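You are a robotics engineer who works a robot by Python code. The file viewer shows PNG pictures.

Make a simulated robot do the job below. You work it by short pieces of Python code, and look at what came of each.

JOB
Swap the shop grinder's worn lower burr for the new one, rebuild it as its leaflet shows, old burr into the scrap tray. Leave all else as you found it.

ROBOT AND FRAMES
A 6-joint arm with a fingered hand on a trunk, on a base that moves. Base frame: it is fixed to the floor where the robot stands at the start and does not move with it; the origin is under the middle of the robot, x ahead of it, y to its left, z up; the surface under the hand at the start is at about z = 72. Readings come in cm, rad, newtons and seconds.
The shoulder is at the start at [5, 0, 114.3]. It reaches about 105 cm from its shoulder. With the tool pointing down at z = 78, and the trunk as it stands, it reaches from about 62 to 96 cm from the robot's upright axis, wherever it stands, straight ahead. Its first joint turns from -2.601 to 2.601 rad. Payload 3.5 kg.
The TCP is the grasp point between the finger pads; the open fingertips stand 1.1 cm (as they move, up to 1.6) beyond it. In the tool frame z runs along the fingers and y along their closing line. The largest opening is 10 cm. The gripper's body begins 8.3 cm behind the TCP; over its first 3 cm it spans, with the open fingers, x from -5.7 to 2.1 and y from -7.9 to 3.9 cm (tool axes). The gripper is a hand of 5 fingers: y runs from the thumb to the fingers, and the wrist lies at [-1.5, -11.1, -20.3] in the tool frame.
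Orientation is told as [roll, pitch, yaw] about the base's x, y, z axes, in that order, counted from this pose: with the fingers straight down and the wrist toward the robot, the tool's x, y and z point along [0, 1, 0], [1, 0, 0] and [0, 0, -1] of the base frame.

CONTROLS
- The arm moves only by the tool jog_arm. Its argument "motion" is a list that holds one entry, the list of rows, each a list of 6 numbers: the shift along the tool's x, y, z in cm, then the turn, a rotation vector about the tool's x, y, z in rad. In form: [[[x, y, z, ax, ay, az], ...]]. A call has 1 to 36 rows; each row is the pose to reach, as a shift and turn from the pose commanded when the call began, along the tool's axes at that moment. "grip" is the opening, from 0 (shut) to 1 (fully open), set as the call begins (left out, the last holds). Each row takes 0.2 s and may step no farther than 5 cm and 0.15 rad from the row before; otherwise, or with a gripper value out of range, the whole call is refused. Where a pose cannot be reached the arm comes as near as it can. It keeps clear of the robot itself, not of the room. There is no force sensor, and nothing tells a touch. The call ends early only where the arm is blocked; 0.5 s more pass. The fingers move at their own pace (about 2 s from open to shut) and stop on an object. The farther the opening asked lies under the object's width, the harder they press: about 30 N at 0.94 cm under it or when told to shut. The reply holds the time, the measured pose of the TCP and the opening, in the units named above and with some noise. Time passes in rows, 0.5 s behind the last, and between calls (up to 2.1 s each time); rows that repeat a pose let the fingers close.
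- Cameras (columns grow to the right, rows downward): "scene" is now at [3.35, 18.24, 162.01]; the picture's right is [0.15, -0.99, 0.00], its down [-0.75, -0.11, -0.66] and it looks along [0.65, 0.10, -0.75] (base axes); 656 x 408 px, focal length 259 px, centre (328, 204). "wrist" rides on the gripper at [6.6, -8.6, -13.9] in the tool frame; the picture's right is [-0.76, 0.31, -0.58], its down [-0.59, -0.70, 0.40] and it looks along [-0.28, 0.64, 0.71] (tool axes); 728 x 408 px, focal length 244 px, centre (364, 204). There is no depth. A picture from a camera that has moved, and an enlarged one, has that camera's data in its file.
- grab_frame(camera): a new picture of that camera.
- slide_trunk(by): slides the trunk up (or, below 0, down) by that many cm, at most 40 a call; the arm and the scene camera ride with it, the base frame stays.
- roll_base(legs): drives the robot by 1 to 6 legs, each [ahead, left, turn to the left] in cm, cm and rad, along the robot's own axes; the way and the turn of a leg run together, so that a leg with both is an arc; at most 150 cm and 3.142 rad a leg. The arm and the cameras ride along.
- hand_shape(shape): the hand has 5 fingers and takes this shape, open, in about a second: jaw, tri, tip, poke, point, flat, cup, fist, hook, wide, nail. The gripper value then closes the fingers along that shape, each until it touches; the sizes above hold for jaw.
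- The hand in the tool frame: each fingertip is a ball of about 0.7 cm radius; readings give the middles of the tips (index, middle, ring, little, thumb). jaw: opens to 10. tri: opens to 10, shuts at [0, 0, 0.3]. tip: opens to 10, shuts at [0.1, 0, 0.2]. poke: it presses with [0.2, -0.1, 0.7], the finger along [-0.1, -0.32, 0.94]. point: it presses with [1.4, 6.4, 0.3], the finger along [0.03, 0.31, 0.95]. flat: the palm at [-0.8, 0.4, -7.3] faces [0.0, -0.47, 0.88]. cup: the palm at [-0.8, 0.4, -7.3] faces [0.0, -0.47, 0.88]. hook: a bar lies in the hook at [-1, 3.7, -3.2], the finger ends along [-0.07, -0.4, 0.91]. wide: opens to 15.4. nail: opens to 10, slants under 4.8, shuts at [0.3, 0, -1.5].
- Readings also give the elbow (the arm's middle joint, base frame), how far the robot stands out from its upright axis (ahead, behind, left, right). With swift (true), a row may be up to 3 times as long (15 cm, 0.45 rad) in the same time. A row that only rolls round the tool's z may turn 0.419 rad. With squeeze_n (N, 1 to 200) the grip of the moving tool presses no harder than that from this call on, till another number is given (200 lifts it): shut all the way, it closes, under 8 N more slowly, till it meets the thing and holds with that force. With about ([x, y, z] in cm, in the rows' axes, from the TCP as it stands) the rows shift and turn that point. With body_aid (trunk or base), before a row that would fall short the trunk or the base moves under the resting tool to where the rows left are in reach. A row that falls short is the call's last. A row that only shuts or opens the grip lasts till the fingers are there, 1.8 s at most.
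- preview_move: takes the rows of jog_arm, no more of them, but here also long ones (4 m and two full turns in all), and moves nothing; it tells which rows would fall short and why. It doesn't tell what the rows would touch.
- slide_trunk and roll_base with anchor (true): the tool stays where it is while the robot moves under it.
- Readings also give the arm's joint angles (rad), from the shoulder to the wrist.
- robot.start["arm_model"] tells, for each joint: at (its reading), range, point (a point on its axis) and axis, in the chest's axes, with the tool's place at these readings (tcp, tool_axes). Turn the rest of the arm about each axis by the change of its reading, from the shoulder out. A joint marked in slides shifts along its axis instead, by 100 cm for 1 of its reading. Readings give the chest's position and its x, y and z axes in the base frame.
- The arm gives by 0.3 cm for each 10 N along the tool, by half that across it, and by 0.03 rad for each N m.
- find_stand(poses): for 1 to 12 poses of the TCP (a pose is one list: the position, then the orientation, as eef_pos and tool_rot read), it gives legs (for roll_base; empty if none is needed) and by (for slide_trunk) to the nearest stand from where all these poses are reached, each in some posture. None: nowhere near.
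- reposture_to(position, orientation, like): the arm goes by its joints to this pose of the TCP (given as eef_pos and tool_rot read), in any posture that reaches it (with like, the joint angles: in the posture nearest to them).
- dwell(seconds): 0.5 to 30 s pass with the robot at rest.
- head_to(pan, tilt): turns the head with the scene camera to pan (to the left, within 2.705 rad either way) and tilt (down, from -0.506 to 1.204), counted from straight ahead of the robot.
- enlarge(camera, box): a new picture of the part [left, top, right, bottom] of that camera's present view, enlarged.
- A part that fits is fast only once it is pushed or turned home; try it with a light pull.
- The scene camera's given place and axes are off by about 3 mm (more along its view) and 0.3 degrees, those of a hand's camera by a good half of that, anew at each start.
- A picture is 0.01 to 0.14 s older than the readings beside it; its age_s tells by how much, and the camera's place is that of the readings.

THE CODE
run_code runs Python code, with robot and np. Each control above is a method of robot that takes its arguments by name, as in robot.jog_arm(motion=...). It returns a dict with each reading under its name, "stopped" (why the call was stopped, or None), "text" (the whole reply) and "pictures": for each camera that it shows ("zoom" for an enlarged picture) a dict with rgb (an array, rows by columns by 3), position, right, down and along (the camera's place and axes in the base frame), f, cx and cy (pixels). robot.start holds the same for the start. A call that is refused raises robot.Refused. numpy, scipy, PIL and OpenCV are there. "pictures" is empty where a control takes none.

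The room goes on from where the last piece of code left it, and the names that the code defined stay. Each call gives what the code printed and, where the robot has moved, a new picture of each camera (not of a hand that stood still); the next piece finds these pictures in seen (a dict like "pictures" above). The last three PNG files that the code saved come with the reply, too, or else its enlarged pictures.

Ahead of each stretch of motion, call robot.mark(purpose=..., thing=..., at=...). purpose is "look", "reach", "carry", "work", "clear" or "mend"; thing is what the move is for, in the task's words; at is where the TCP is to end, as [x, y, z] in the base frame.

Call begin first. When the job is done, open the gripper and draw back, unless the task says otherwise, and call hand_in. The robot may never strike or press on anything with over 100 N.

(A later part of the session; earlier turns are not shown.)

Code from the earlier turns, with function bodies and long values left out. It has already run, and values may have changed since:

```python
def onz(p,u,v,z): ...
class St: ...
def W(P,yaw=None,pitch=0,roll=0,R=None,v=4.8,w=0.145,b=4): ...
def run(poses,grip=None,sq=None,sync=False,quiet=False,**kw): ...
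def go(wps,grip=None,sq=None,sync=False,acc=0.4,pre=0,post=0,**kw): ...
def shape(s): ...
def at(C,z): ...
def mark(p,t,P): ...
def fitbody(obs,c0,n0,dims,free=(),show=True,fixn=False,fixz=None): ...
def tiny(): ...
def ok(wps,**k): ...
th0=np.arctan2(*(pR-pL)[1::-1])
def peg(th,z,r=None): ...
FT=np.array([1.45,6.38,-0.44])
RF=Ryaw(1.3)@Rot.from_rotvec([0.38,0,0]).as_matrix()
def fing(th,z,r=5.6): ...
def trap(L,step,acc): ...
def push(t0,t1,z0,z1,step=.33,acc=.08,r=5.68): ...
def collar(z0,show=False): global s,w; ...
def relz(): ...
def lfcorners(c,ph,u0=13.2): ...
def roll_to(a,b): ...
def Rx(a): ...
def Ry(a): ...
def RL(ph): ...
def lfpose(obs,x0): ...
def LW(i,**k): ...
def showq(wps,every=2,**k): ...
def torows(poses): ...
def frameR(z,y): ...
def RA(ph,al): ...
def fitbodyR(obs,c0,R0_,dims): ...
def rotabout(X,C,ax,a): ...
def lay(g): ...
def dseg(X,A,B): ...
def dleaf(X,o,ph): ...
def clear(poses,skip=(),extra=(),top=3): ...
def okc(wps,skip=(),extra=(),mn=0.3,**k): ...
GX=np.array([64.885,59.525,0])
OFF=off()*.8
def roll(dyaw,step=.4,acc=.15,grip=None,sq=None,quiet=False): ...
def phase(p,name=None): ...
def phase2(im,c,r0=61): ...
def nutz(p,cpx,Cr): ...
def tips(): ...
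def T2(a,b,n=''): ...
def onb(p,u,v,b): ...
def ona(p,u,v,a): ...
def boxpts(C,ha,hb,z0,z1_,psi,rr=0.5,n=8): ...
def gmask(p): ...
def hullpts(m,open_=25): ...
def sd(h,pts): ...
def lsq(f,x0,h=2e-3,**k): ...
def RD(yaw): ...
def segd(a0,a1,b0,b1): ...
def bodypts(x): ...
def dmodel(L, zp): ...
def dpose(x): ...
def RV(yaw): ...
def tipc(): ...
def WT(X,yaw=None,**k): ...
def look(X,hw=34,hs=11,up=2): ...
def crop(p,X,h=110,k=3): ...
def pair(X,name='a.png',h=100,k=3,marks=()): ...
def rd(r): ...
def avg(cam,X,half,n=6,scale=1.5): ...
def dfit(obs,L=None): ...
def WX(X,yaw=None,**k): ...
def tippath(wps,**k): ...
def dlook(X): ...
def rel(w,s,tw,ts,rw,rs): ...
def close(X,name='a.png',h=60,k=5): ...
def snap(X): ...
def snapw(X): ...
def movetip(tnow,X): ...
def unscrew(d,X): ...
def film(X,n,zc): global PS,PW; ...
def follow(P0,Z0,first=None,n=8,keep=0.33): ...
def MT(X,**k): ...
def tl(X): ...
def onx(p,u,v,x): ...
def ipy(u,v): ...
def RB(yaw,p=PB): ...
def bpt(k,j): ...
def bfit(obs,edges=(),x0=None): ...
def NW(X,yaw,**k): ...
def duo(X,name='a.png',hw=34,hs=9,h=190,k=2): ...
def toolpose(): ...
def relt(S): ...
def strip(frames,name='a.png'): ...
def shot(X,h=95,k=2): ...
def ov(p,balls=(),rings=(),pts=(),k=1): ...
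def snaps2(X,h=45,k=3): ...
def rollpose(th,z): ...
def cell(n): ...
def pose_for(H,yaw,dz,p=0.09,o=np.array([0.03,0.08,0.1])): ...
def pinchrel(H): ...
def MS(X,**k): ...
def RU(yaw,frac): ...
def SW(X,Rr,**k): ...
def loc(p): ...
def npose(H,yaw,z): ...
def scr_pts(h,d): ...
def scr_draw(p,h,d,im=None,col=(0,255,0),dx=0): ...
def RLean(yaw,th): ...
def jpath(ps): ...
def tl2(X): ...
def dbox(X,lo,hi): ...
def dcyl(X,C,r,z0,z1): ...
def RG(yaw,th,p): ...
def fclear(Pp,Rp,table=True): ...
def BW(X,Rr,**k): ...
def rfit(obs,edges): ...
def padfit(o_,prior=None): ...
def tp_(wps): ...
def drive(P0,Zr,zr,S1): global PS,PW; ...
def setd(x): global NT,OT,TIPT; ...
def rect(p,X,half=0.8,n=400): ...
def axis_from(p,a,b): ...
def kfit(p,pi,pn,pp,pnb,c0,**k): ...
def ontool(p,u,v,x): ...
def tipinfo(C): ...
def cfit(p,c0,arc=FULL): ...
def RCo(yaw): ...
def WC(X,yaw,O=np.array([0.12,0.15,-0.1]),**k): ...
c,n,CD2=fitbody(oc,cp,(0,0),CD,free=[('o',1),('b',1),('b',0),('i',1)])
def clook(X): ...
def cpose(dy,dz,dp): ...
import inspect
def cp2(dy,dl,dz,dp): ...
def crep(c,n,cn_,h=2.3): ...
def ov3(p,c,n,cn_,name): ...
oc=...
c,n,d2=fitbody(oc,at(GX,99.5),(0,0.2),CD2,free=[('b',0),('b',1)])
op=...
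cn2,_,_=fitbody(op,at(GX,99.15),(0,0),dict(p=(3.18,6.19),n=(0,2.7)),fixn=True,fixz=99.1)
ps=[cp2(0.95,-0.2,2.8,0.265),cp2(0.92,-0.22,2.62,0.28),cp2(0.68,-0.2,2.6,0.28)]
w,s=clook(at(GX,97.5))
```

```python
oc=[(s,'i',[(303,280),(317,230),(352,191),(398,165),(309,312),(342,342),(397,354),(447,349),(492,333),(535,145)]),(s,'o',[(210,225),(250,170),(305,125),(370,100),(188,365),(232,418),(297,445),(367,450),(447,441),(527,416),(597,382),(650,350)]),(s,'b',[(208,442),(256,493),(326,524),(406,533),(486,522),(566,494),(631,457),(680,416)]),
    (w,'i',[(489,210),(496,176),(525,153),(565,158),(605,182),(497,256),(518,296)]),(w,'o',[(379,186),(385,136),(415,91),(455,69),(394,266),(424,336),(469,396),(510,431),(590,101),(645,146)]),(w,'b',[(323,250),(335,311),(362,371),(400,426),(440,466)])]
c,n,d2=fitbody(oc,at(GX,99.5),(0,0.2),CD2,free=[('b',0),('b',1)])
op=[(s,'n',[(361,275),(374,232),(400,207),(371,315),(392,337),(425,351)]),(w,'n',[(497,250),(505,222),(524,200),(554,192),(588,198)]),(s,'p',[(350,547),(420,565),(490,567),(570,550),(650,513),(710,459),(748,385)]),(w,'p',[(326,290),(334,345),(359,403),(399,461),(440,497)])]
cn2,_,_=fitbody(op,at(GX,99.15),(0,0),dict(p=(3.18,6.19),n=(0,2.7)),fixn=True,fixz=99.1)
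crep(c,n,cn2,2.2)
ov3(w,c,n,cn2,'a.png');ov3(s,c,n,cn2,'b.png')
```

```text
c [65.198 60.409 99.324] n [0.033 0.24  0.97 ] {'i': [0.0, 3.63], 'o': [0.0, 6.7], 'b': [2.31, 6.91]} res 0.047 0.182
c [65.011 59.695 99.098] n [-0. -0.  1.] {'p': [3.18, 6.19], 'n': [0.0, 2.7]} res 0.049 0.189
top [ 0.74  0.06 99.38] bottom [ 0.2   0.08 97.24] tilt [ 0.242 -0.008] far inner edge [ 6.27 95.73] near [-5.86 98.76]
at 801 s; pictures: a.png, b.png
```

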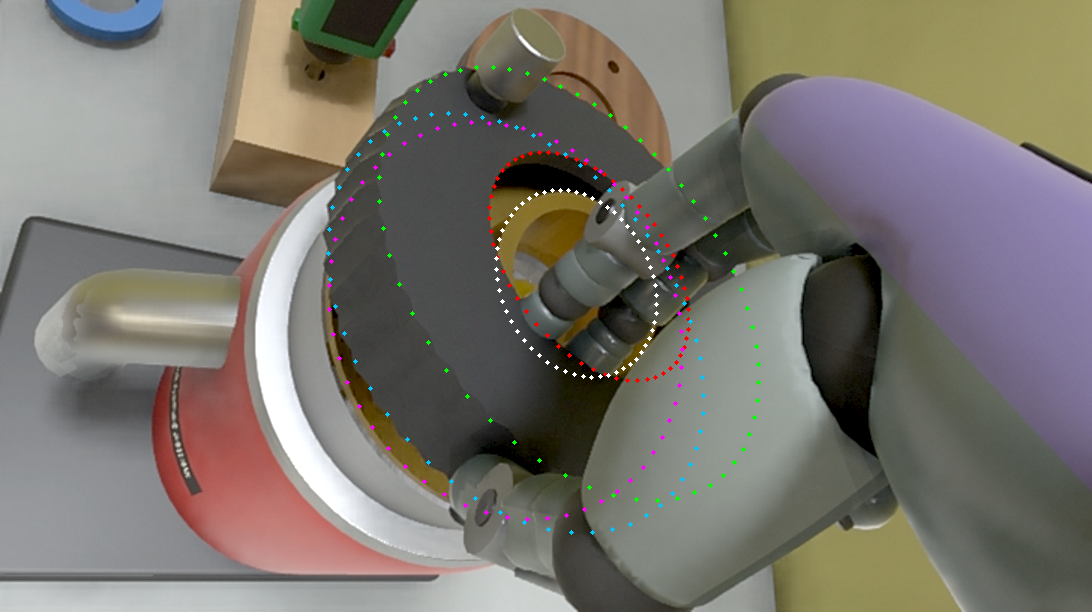

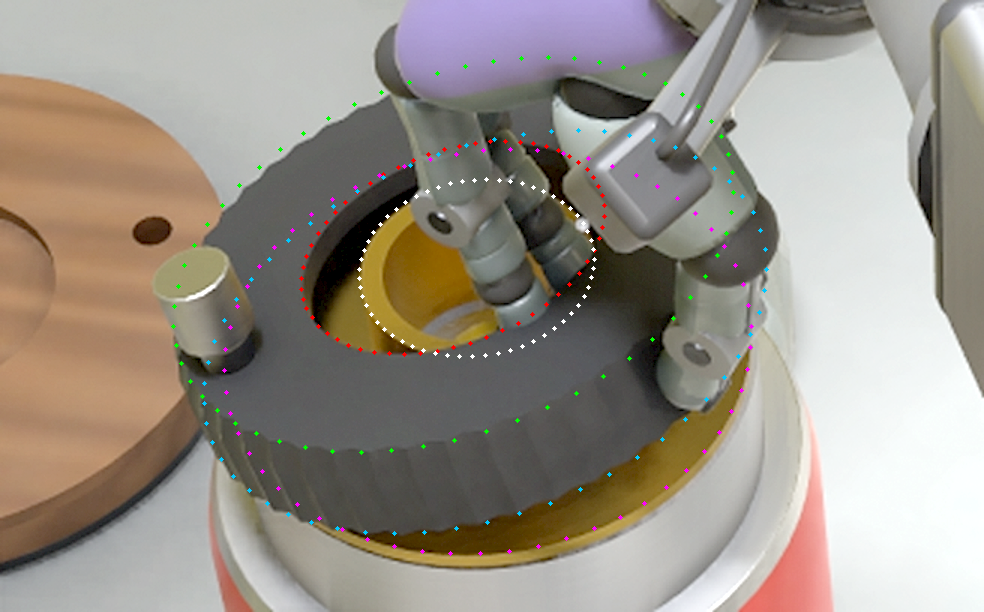

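```python
ps=[cp2(0.6,-0.22,2.62,0.28),cp2(0.45,-0.22,2.7,0.28),cp2(0.4,-0.22,2.9,0.28),cp2(0.3,-0.22,3.8,0.28),cp2(0.1,-0.22,5.4,0.28),cp2(0.0,-0.22,6.5,0.28)]
mark('clear','collar',ps[-1][0])
run(ps,grip=0.45);tips();w,s=clook(at(GX,97.5))
```

```text
t 803.2 n 6 stop None pos [ 63.71  54.7  104.55] rpy [-0.009, 0.116, 1.4] gap 4.67 err [0.171 0.166 0.063] [0.    0.002 0.001]
   tips [0.9, 3.0, 0.35] [-0.85, 3.1, 0.43] [0.08, -3.09, 0.3] gap 4.67
at 803 s; pictures: scene, wrist, a.png, b.png
```

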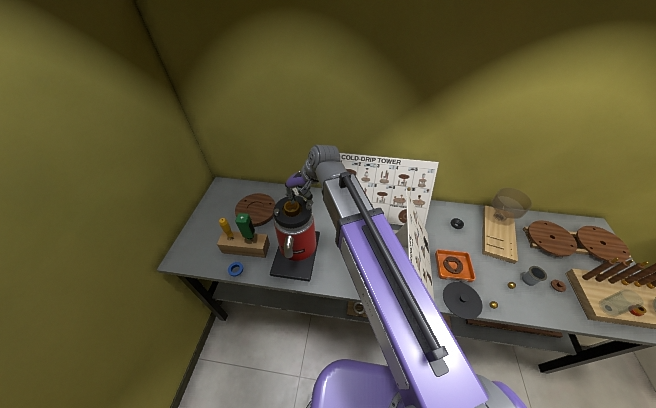

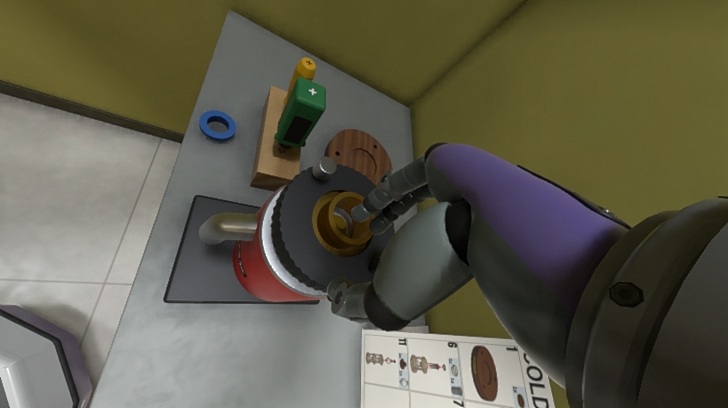

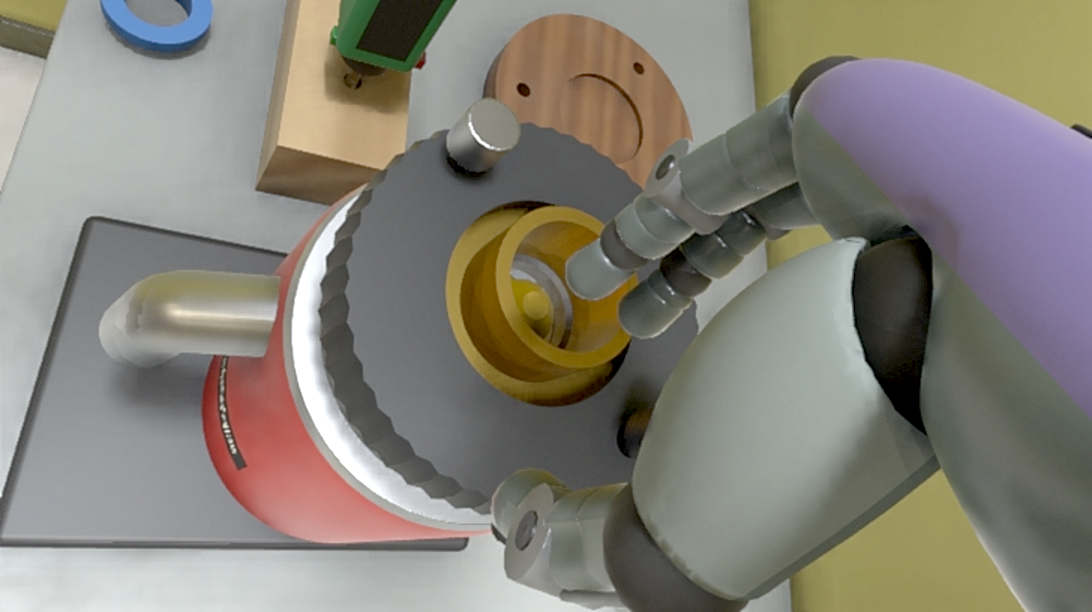

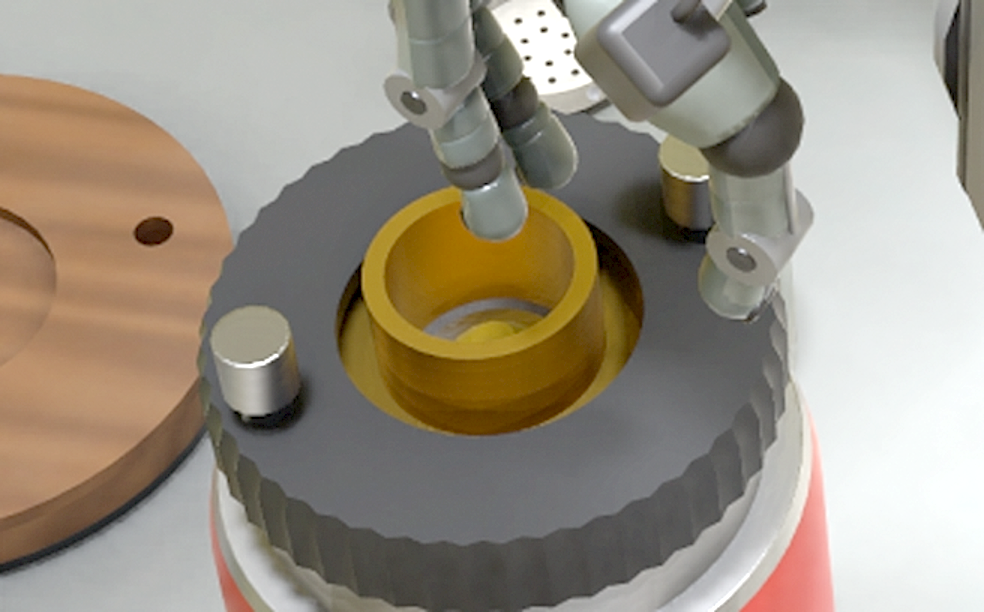

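```python
oc=[(s,'i',[(335,325),(343,287),(360,262),(345,368),(378,405),(430,428),(490,434),(550,422),(605,390),(637,345),(643,305),(625,258),(595,226)]),(s,'o',[(215,290),(250,222),(310,165),(380,130),(600,113),(650,132),(215,420),(260,483),(330,525),(420,545),(520,541),(610,515),(690,465),(755,395),(778,320)]),
    (w,'i',[(446,290),(455,243),(485,211),(525,200),(455,335),(485,377),(530,403),(570,404),(605,385)]),(w,'o',[(400,158),(440,130),(540,125),(600,152),(360,215),(346,290),(360,365),(400,435),(455,485)])]
c,n,d2=fitbody(oc,at(GX,97.6),(0,0.0),CD2)
op=[(s,'n',[(362,275),(375,232),(402,205),(440,188),(372,315),(395,339),(430,354),(480,358),(530,349),(575,320),(596,275),(585,225),(550,197)]),(w,'n',[(497,275),(505,240),(527,214),(560,205),(595,217),(505,310),(530,345),(565,366),(600,365),(625,345)])]
cn2,_,_=fitbody(op,at(GX,99.15),(0,0),dict(n=(0,2.7)),fixn=True)
crep(c,n,cn2,2.2)
pA=T2((s,251,336),(w,494,125),'pegA');print(np.arctan2(*(pA-c)[1::-1]),np.linalg.norm((pA-c)[:2]))
relz.z=97.63;relz();tiny()
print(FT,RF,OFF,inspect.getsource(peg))
```

```text
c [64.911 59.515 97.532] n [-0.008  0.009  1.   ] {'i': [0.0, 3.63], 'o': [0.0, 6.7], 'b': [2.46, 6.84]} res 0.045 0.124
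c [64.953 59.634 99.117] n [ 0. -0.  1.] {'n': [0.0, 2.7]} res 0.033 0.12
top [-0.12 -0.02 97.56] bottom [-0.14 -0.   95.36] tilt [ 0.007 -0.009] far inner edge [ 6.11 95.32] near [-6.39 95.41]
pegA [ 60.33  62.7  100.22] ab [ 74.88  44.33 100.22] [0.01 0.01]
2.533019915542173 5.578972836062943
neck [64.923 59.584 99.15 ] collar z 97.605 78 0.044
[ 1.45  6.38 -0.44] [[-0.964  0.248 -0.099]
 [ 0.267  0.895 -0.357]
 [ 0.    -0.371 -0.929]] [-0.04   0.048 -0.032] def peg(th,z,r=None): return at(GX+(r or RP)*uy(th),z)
at 803 s; pictures: t.png
```

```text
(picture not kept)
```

```python
OFF=np.array([0.15,0.15,-0.15]);thA=2.533;TF=thA+0.5
mark('reach','collar peg',fing(TF,99.6)[0])
shape('point')
wps=[W(fing(TF,103.2)[0],R=RF,b=2.5),W(fing(TF,99.6)[0],R=RF,v=2)]
assert ok(wps)
go(wps);tipinfo(GX)
T1=TF-0.23-2.5*np.pi
ps=push(TF,T1,99.6,99.25,step=.33,acc=.08);print(len(ps),robot.preview_move(motion=[torows(ps)])['text'][:60])
mark('work','collar',ps[-1][0])
run(ps);TF=T1;tips();tipinfo(GX)
relz.z=97.3;p=relz();w,s=clook(at(GX,97.5))
```

```text
t 804.8 point 0.0 [[1.43, 6.53, -0.54], [-0.97, -1.71, -3.75], [-2.33, -2.05, -4.65], [-3.48, -1.84, -4.69], [1.88, 3.29, -2.52]] [63.71, 54.7, 104.5]
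t 806.6 n 6 stop None pos [ 58.89  53.76 101.6 ] rpy [-0.002, 0.383, 1.301] gap 9.31 err [-0.047  0.032 -0.108] [-0.003 -0.001  0.002]
tip z [99.61, 106.43, 107.2, 107.34, 102.81] tip r [5.74, 7.9, 7.58, 6.88, 7.02]
29 every row is in reach
fingertips at the last pose, as now be
t 812.8 n 29 stop None pos [ 66.39  58.71 101.06] rpy [-0.003, 0.385, 1.301] gap 0.0 err [-0.     0.232 -0.298] [-0.006 -0.001  0.002]
   tips [1.37, 6.49, -0.49] [-1.02, -1.86, -4.46] [1.9, 3.03, -2.53] gap 0.0
tip z [99.07, 105.89, 106.66, 106.8, 102.26] tip r [5.82, 2.71, 4.03, 5.03, 3.38]
neck [64.92  59.576 99.15 ] collar z 97.242 72 0.072
at 813 s; pictures: scene, wrist, a.png, b.png
```

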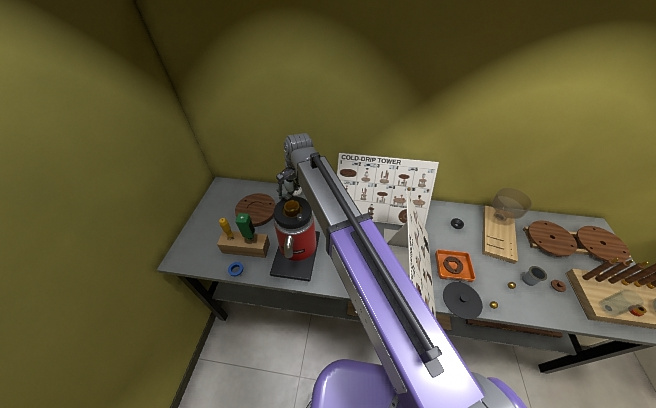

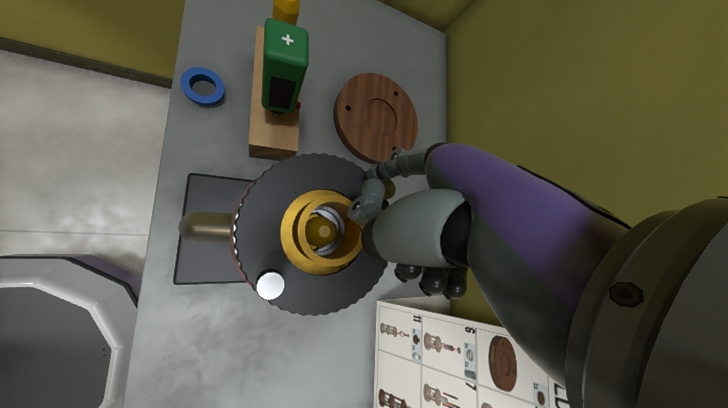

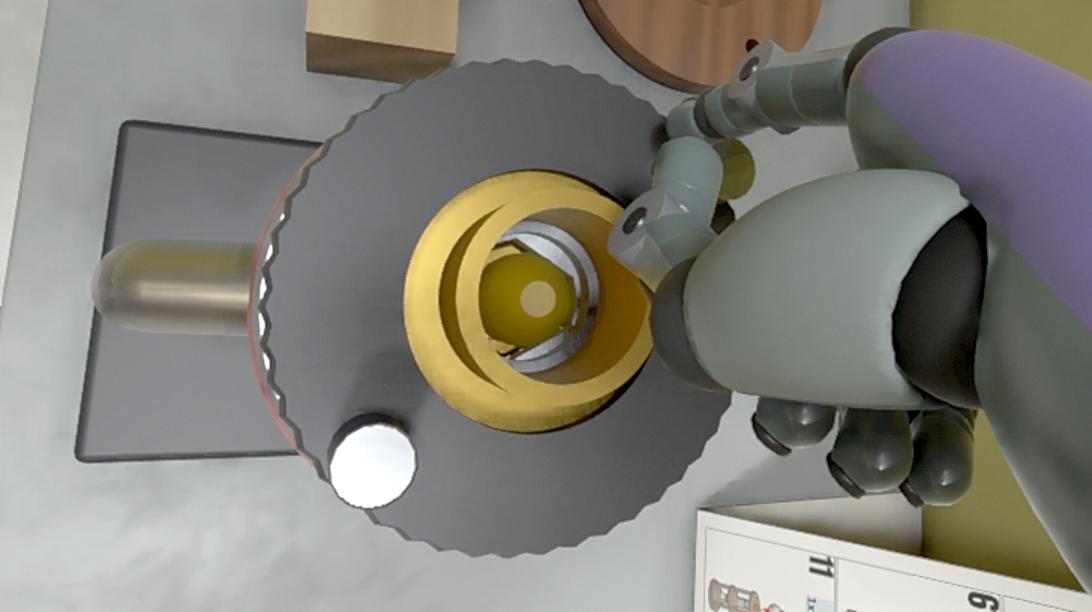

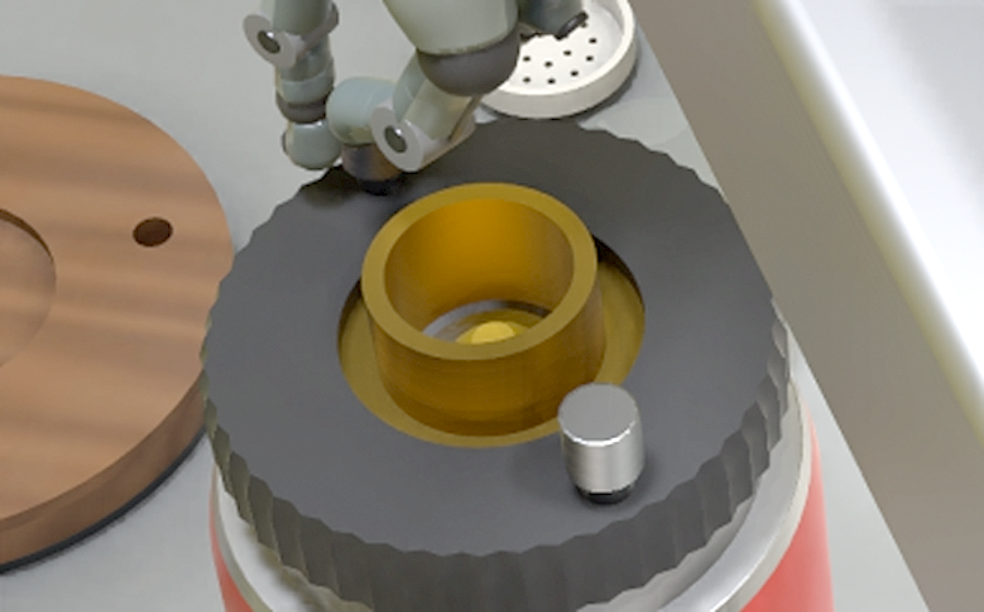

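```python
T1=TF-0.6*2*np.pi
ps=push(TF,T1,99.25,99.05,step=.33,acc=.08)
mark('work','collar',ps[-1][0])
run(ps);TF=T1;tips();tipinfo(GX)
relz.z=97.06
for i in range(3): p=relz()
w,s=clook(at(GX,97.5))
```

```text
t 816.6 n 16 stop None pos [ 60.06  50.14 101.08] rpy [-0.004, 0.385, 1.299] gap 0.0 err [ 0.232  0.244 -0.078] [-0.006 -0.002  0.   ]
   tips [1.5, 6.02, -0.24] [-1.02, -1.86, -4.46] [1.9, 3.03, -2.53] gap 0.0
tip z [99.04, 105.92, 106.68, 106.83, 102.28] tip r [5.91, 10.44, 10.51, 10.07, 7.72]
neck [64.91 59.56 99.15] collar z 97.027 54 0.064
neck [64.91 59.56 99.15] collar z 97.030 59 0.087
neck [64.911 59.561 99.15 ] collar z 97.036 55 0.067
at 817 s; pictures: scene, wrist, a.png, b.png
```

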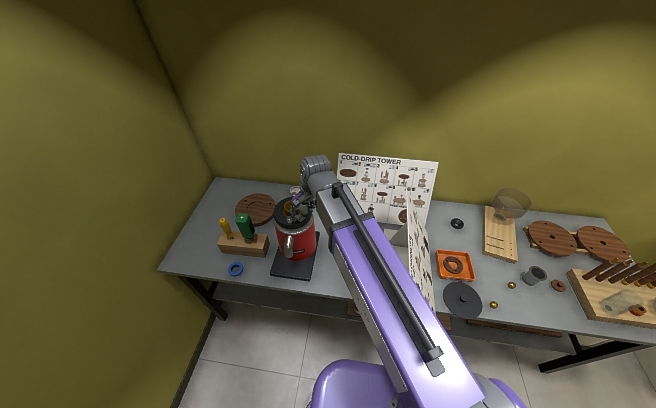

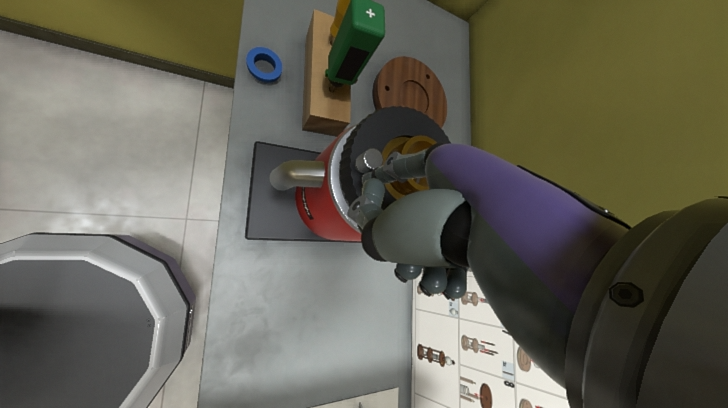

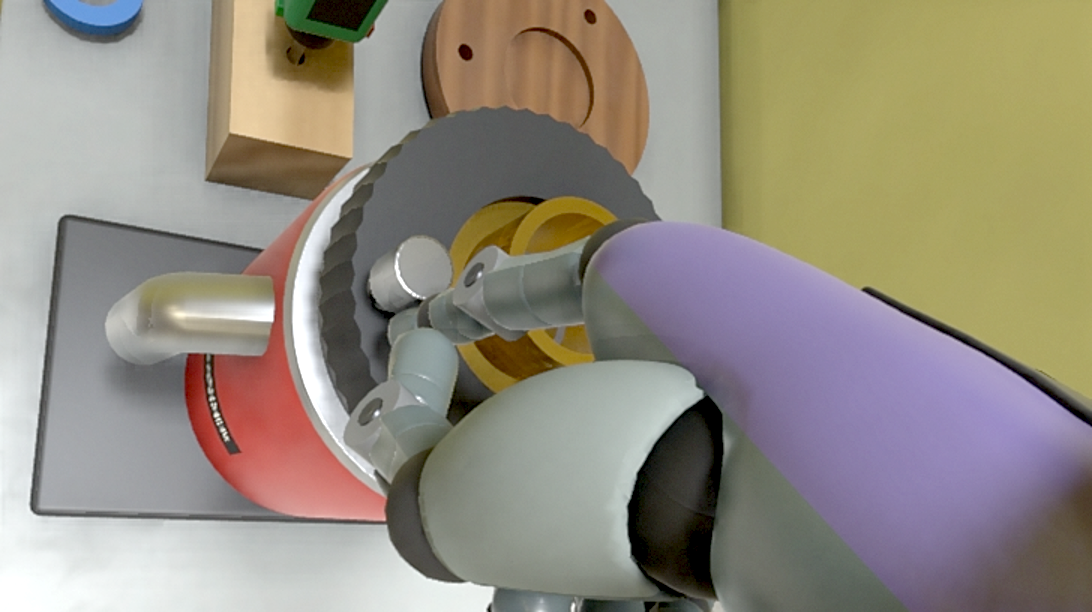

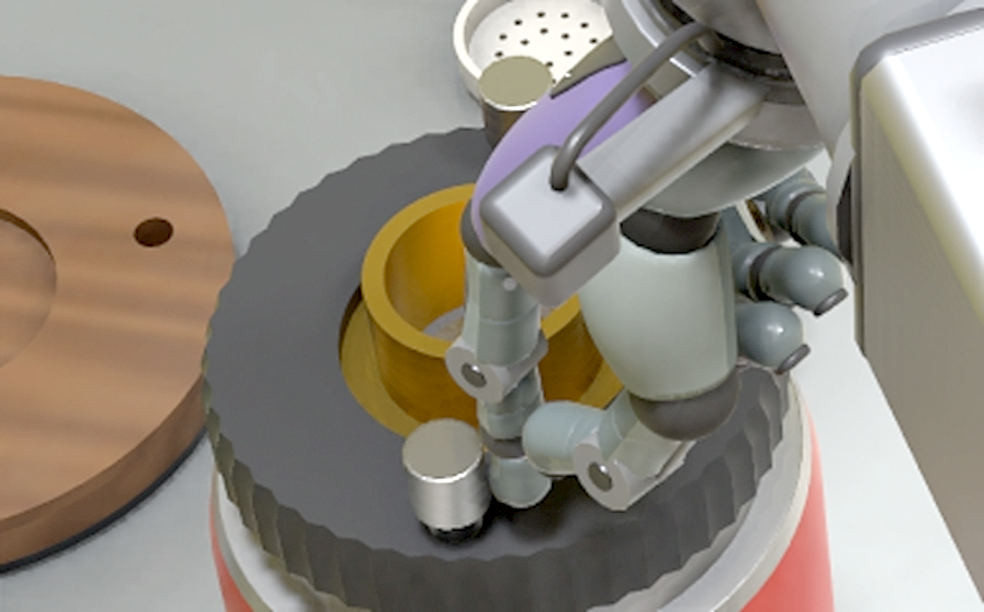

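```python
def pegaz(p,uv,z): X=onz(p,*uv,z);return np.arctan2(*(X-[64.92,59.575,0])[1::-1]),np.linalg.norm((X-[64.92,59.575,0])[:2])
print(pegaz(s,(444,448),99.72),pegaz(s,(515,80),99.72))
T1=TF-0.55
ps=push(TF,T1,99.05,99.0,step=.15,acc=.08)
mark('work','collar',ps[-1][0])
run(ps);TF=T1;tips();tipinfo(GX);print(TF%(2*np.pi))
relz.z=97.0
for i in range(2): p=relz()
w,s=clook(at(GX,97.5))
```

```text
(np.float64(-2.755011785418568), np.float64(5.681316528421799)) (np.float64(0.3482233264049482), np.float64(5.499287936520863))
t 818.3 n 6 stop None pos [ 59.09  52.95 100.95] rpy [-0.005, 0.385, 1.298] gap 0.0 err [ 0.258  0.135 -0.158] [-0.006 -0.003 -0.   ]
   tips [1.42, 6.25, -0.35] [-1.02, -1.86, -4.46] [1.9, 3.03, -2.53] gap 0.0
tip z [98.92, 105.79, 106.55, 106.7, 102.15] tip r [5.59, 8.42, 8.2, 7.56, 7.06]
3.1954777960769363
neck [64.924 59.564 99.15 ] collar z 96.919 72 0.071
neck [64.919 59.571 99.15 ] collar z 96.922 70 0.047
at 818 s; pictures: scene, wrist, a.png, b.png
```

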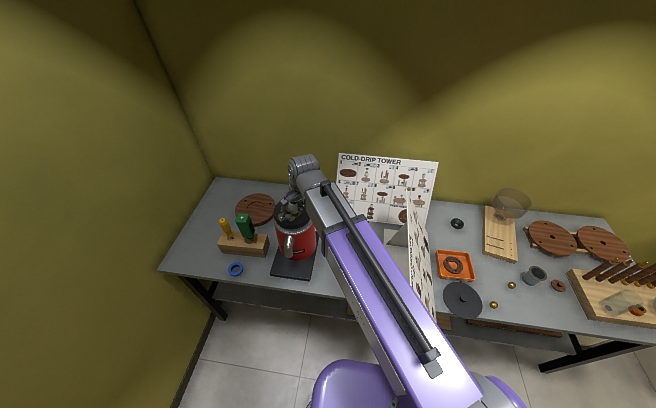

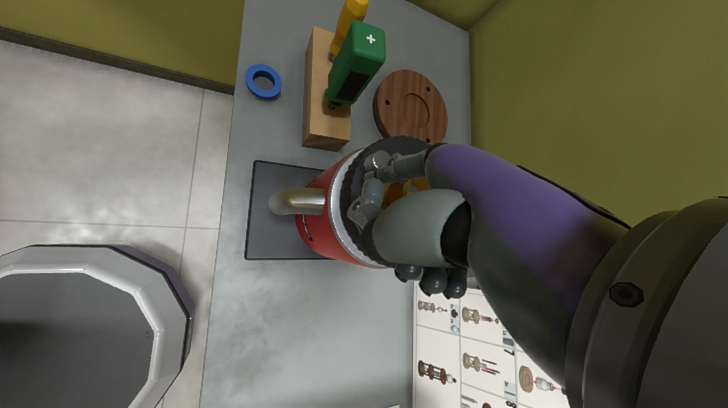

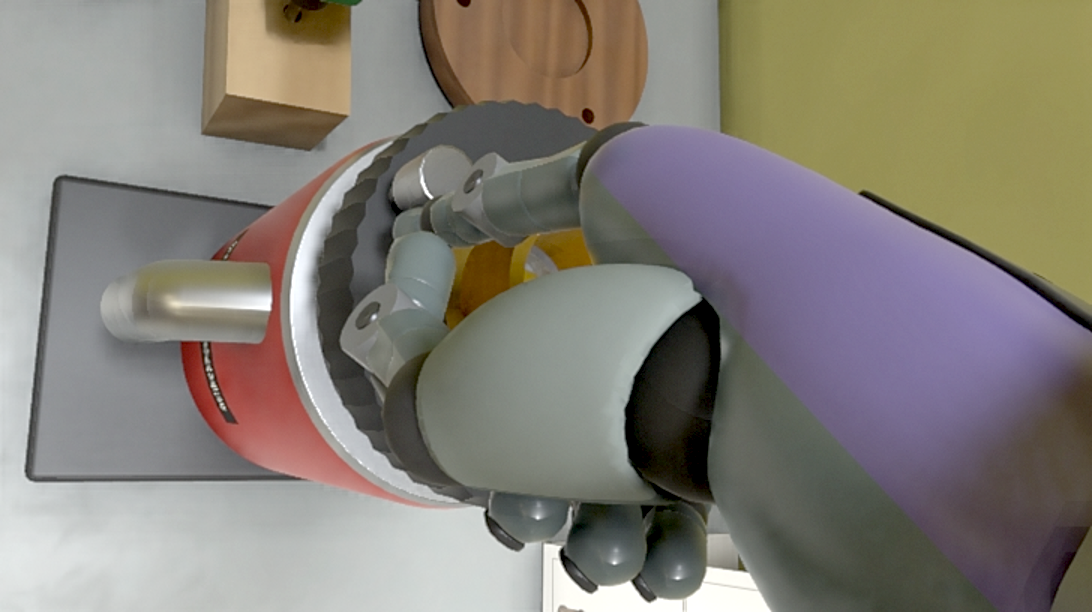

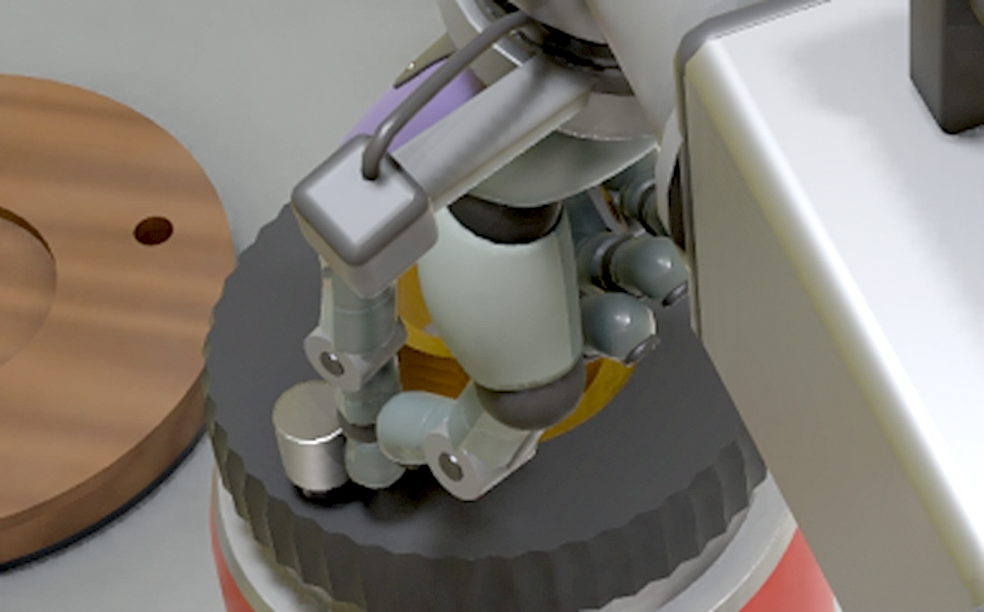

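```python
print('th0',th0,pegaz(s,(312,411),99.7))
T1=TF-0.55
ps=push(TF,T1,99.0,99.0,step=.15,acc=.08)
mark('work','collar',ps[-1][0])
run(ps);TF=T1;tips();tipinfo(GX);print(TF%(2*np.pi))
w,s=clook(at(GX,97.5))
```

```text
th0 -1.2937360796893693 (np.float64(2.9545613893150184), np.float64(5.661573079959682))
t 820.1 n 6 stop None pos [ 59.6   55.93 100.89] rpy [-0.004, 0.385, 1.297] gap 0.0 err [ 0.092  0.105 -0.218] [-0.006 -0.002 -0.002]
   tips [1.42, 6.25, -0.35] [-1.02, -1.86, -4.46] [1.9, 3.03, -2.53] gap 0.0
tip z [98.86, 105.73, 106.49, 106.64, 102.09] tip r [5.63, 5.84, 5.37, 4.61, 6.13]
2.6454777960769356
at 820 s; pictures: scene, wrist, a.png, b.png
```

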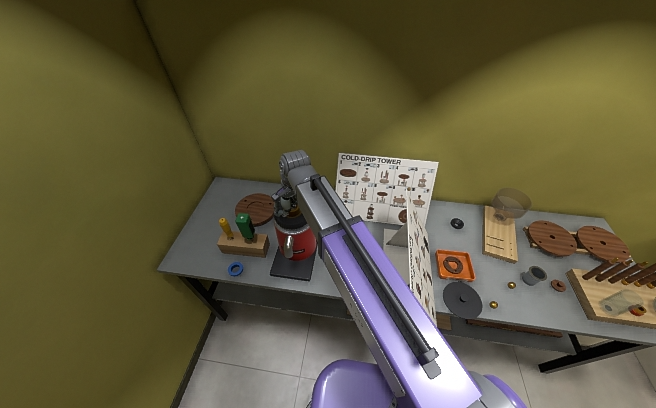

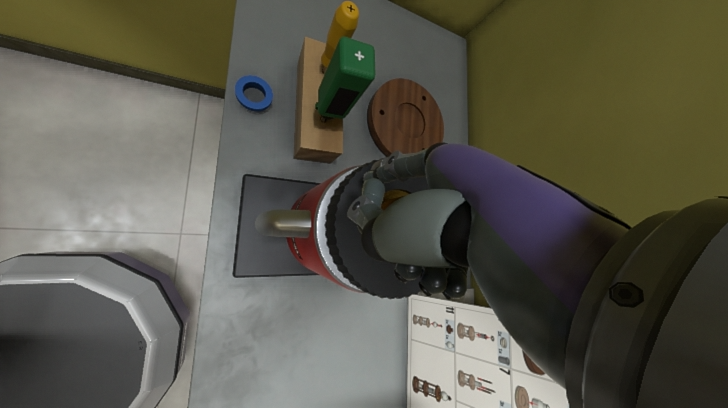

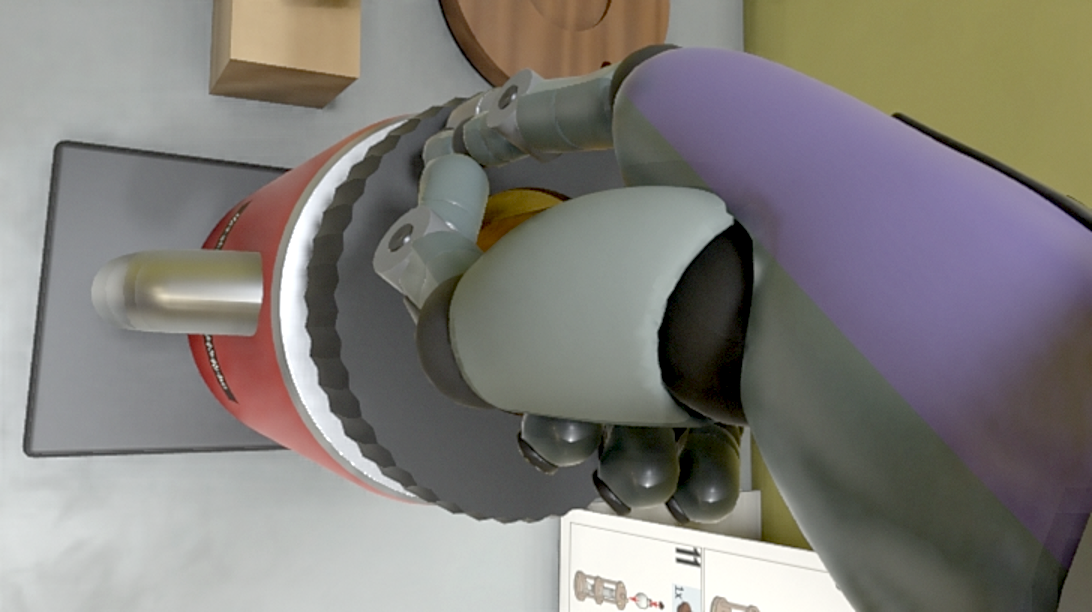

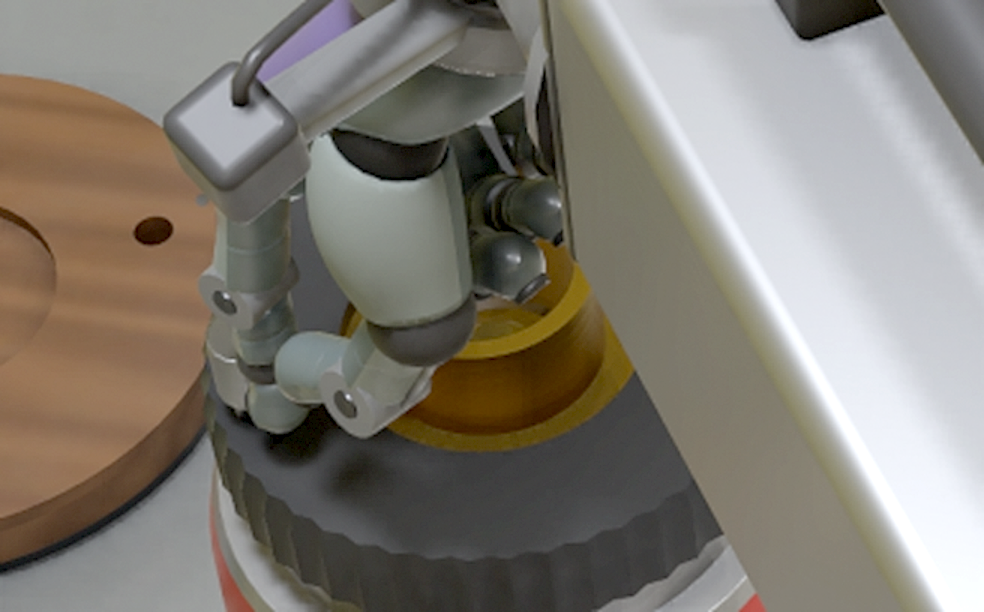

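```python
T1=TF-0.63
ps=push(TF,T1,99.0,99.0,step=.15,acc=.07)
mark('work','collar',ps[-1][0])
run(ps);TF=T1;tips();tipinfo(GX);print(TF%(2*np.pi))
w,s=clook(at(GX,97.5))
```

```text
t 822.0 n 7 stop None pos [ 61.69  57.95 100.86] rpy [0.005, 0.391, 1.324] gap 9.31 err [-0.37  -0.299 -0.248] [-0.009  0.007  0.022]
   tips [1.75, 5.34, -0.1] [-1.02, -1.86, -4.46] [1.9, 3.03, -2.53] gap 9.31
tip z [98.93, 105.69, 106.44, 106.57, 102.05] tip r [5.2, 2.87, 2.47, 2.06, 4.83]
2.015477796076935
at 822 s; pictures: scene, wrist, a.png, b.png
```

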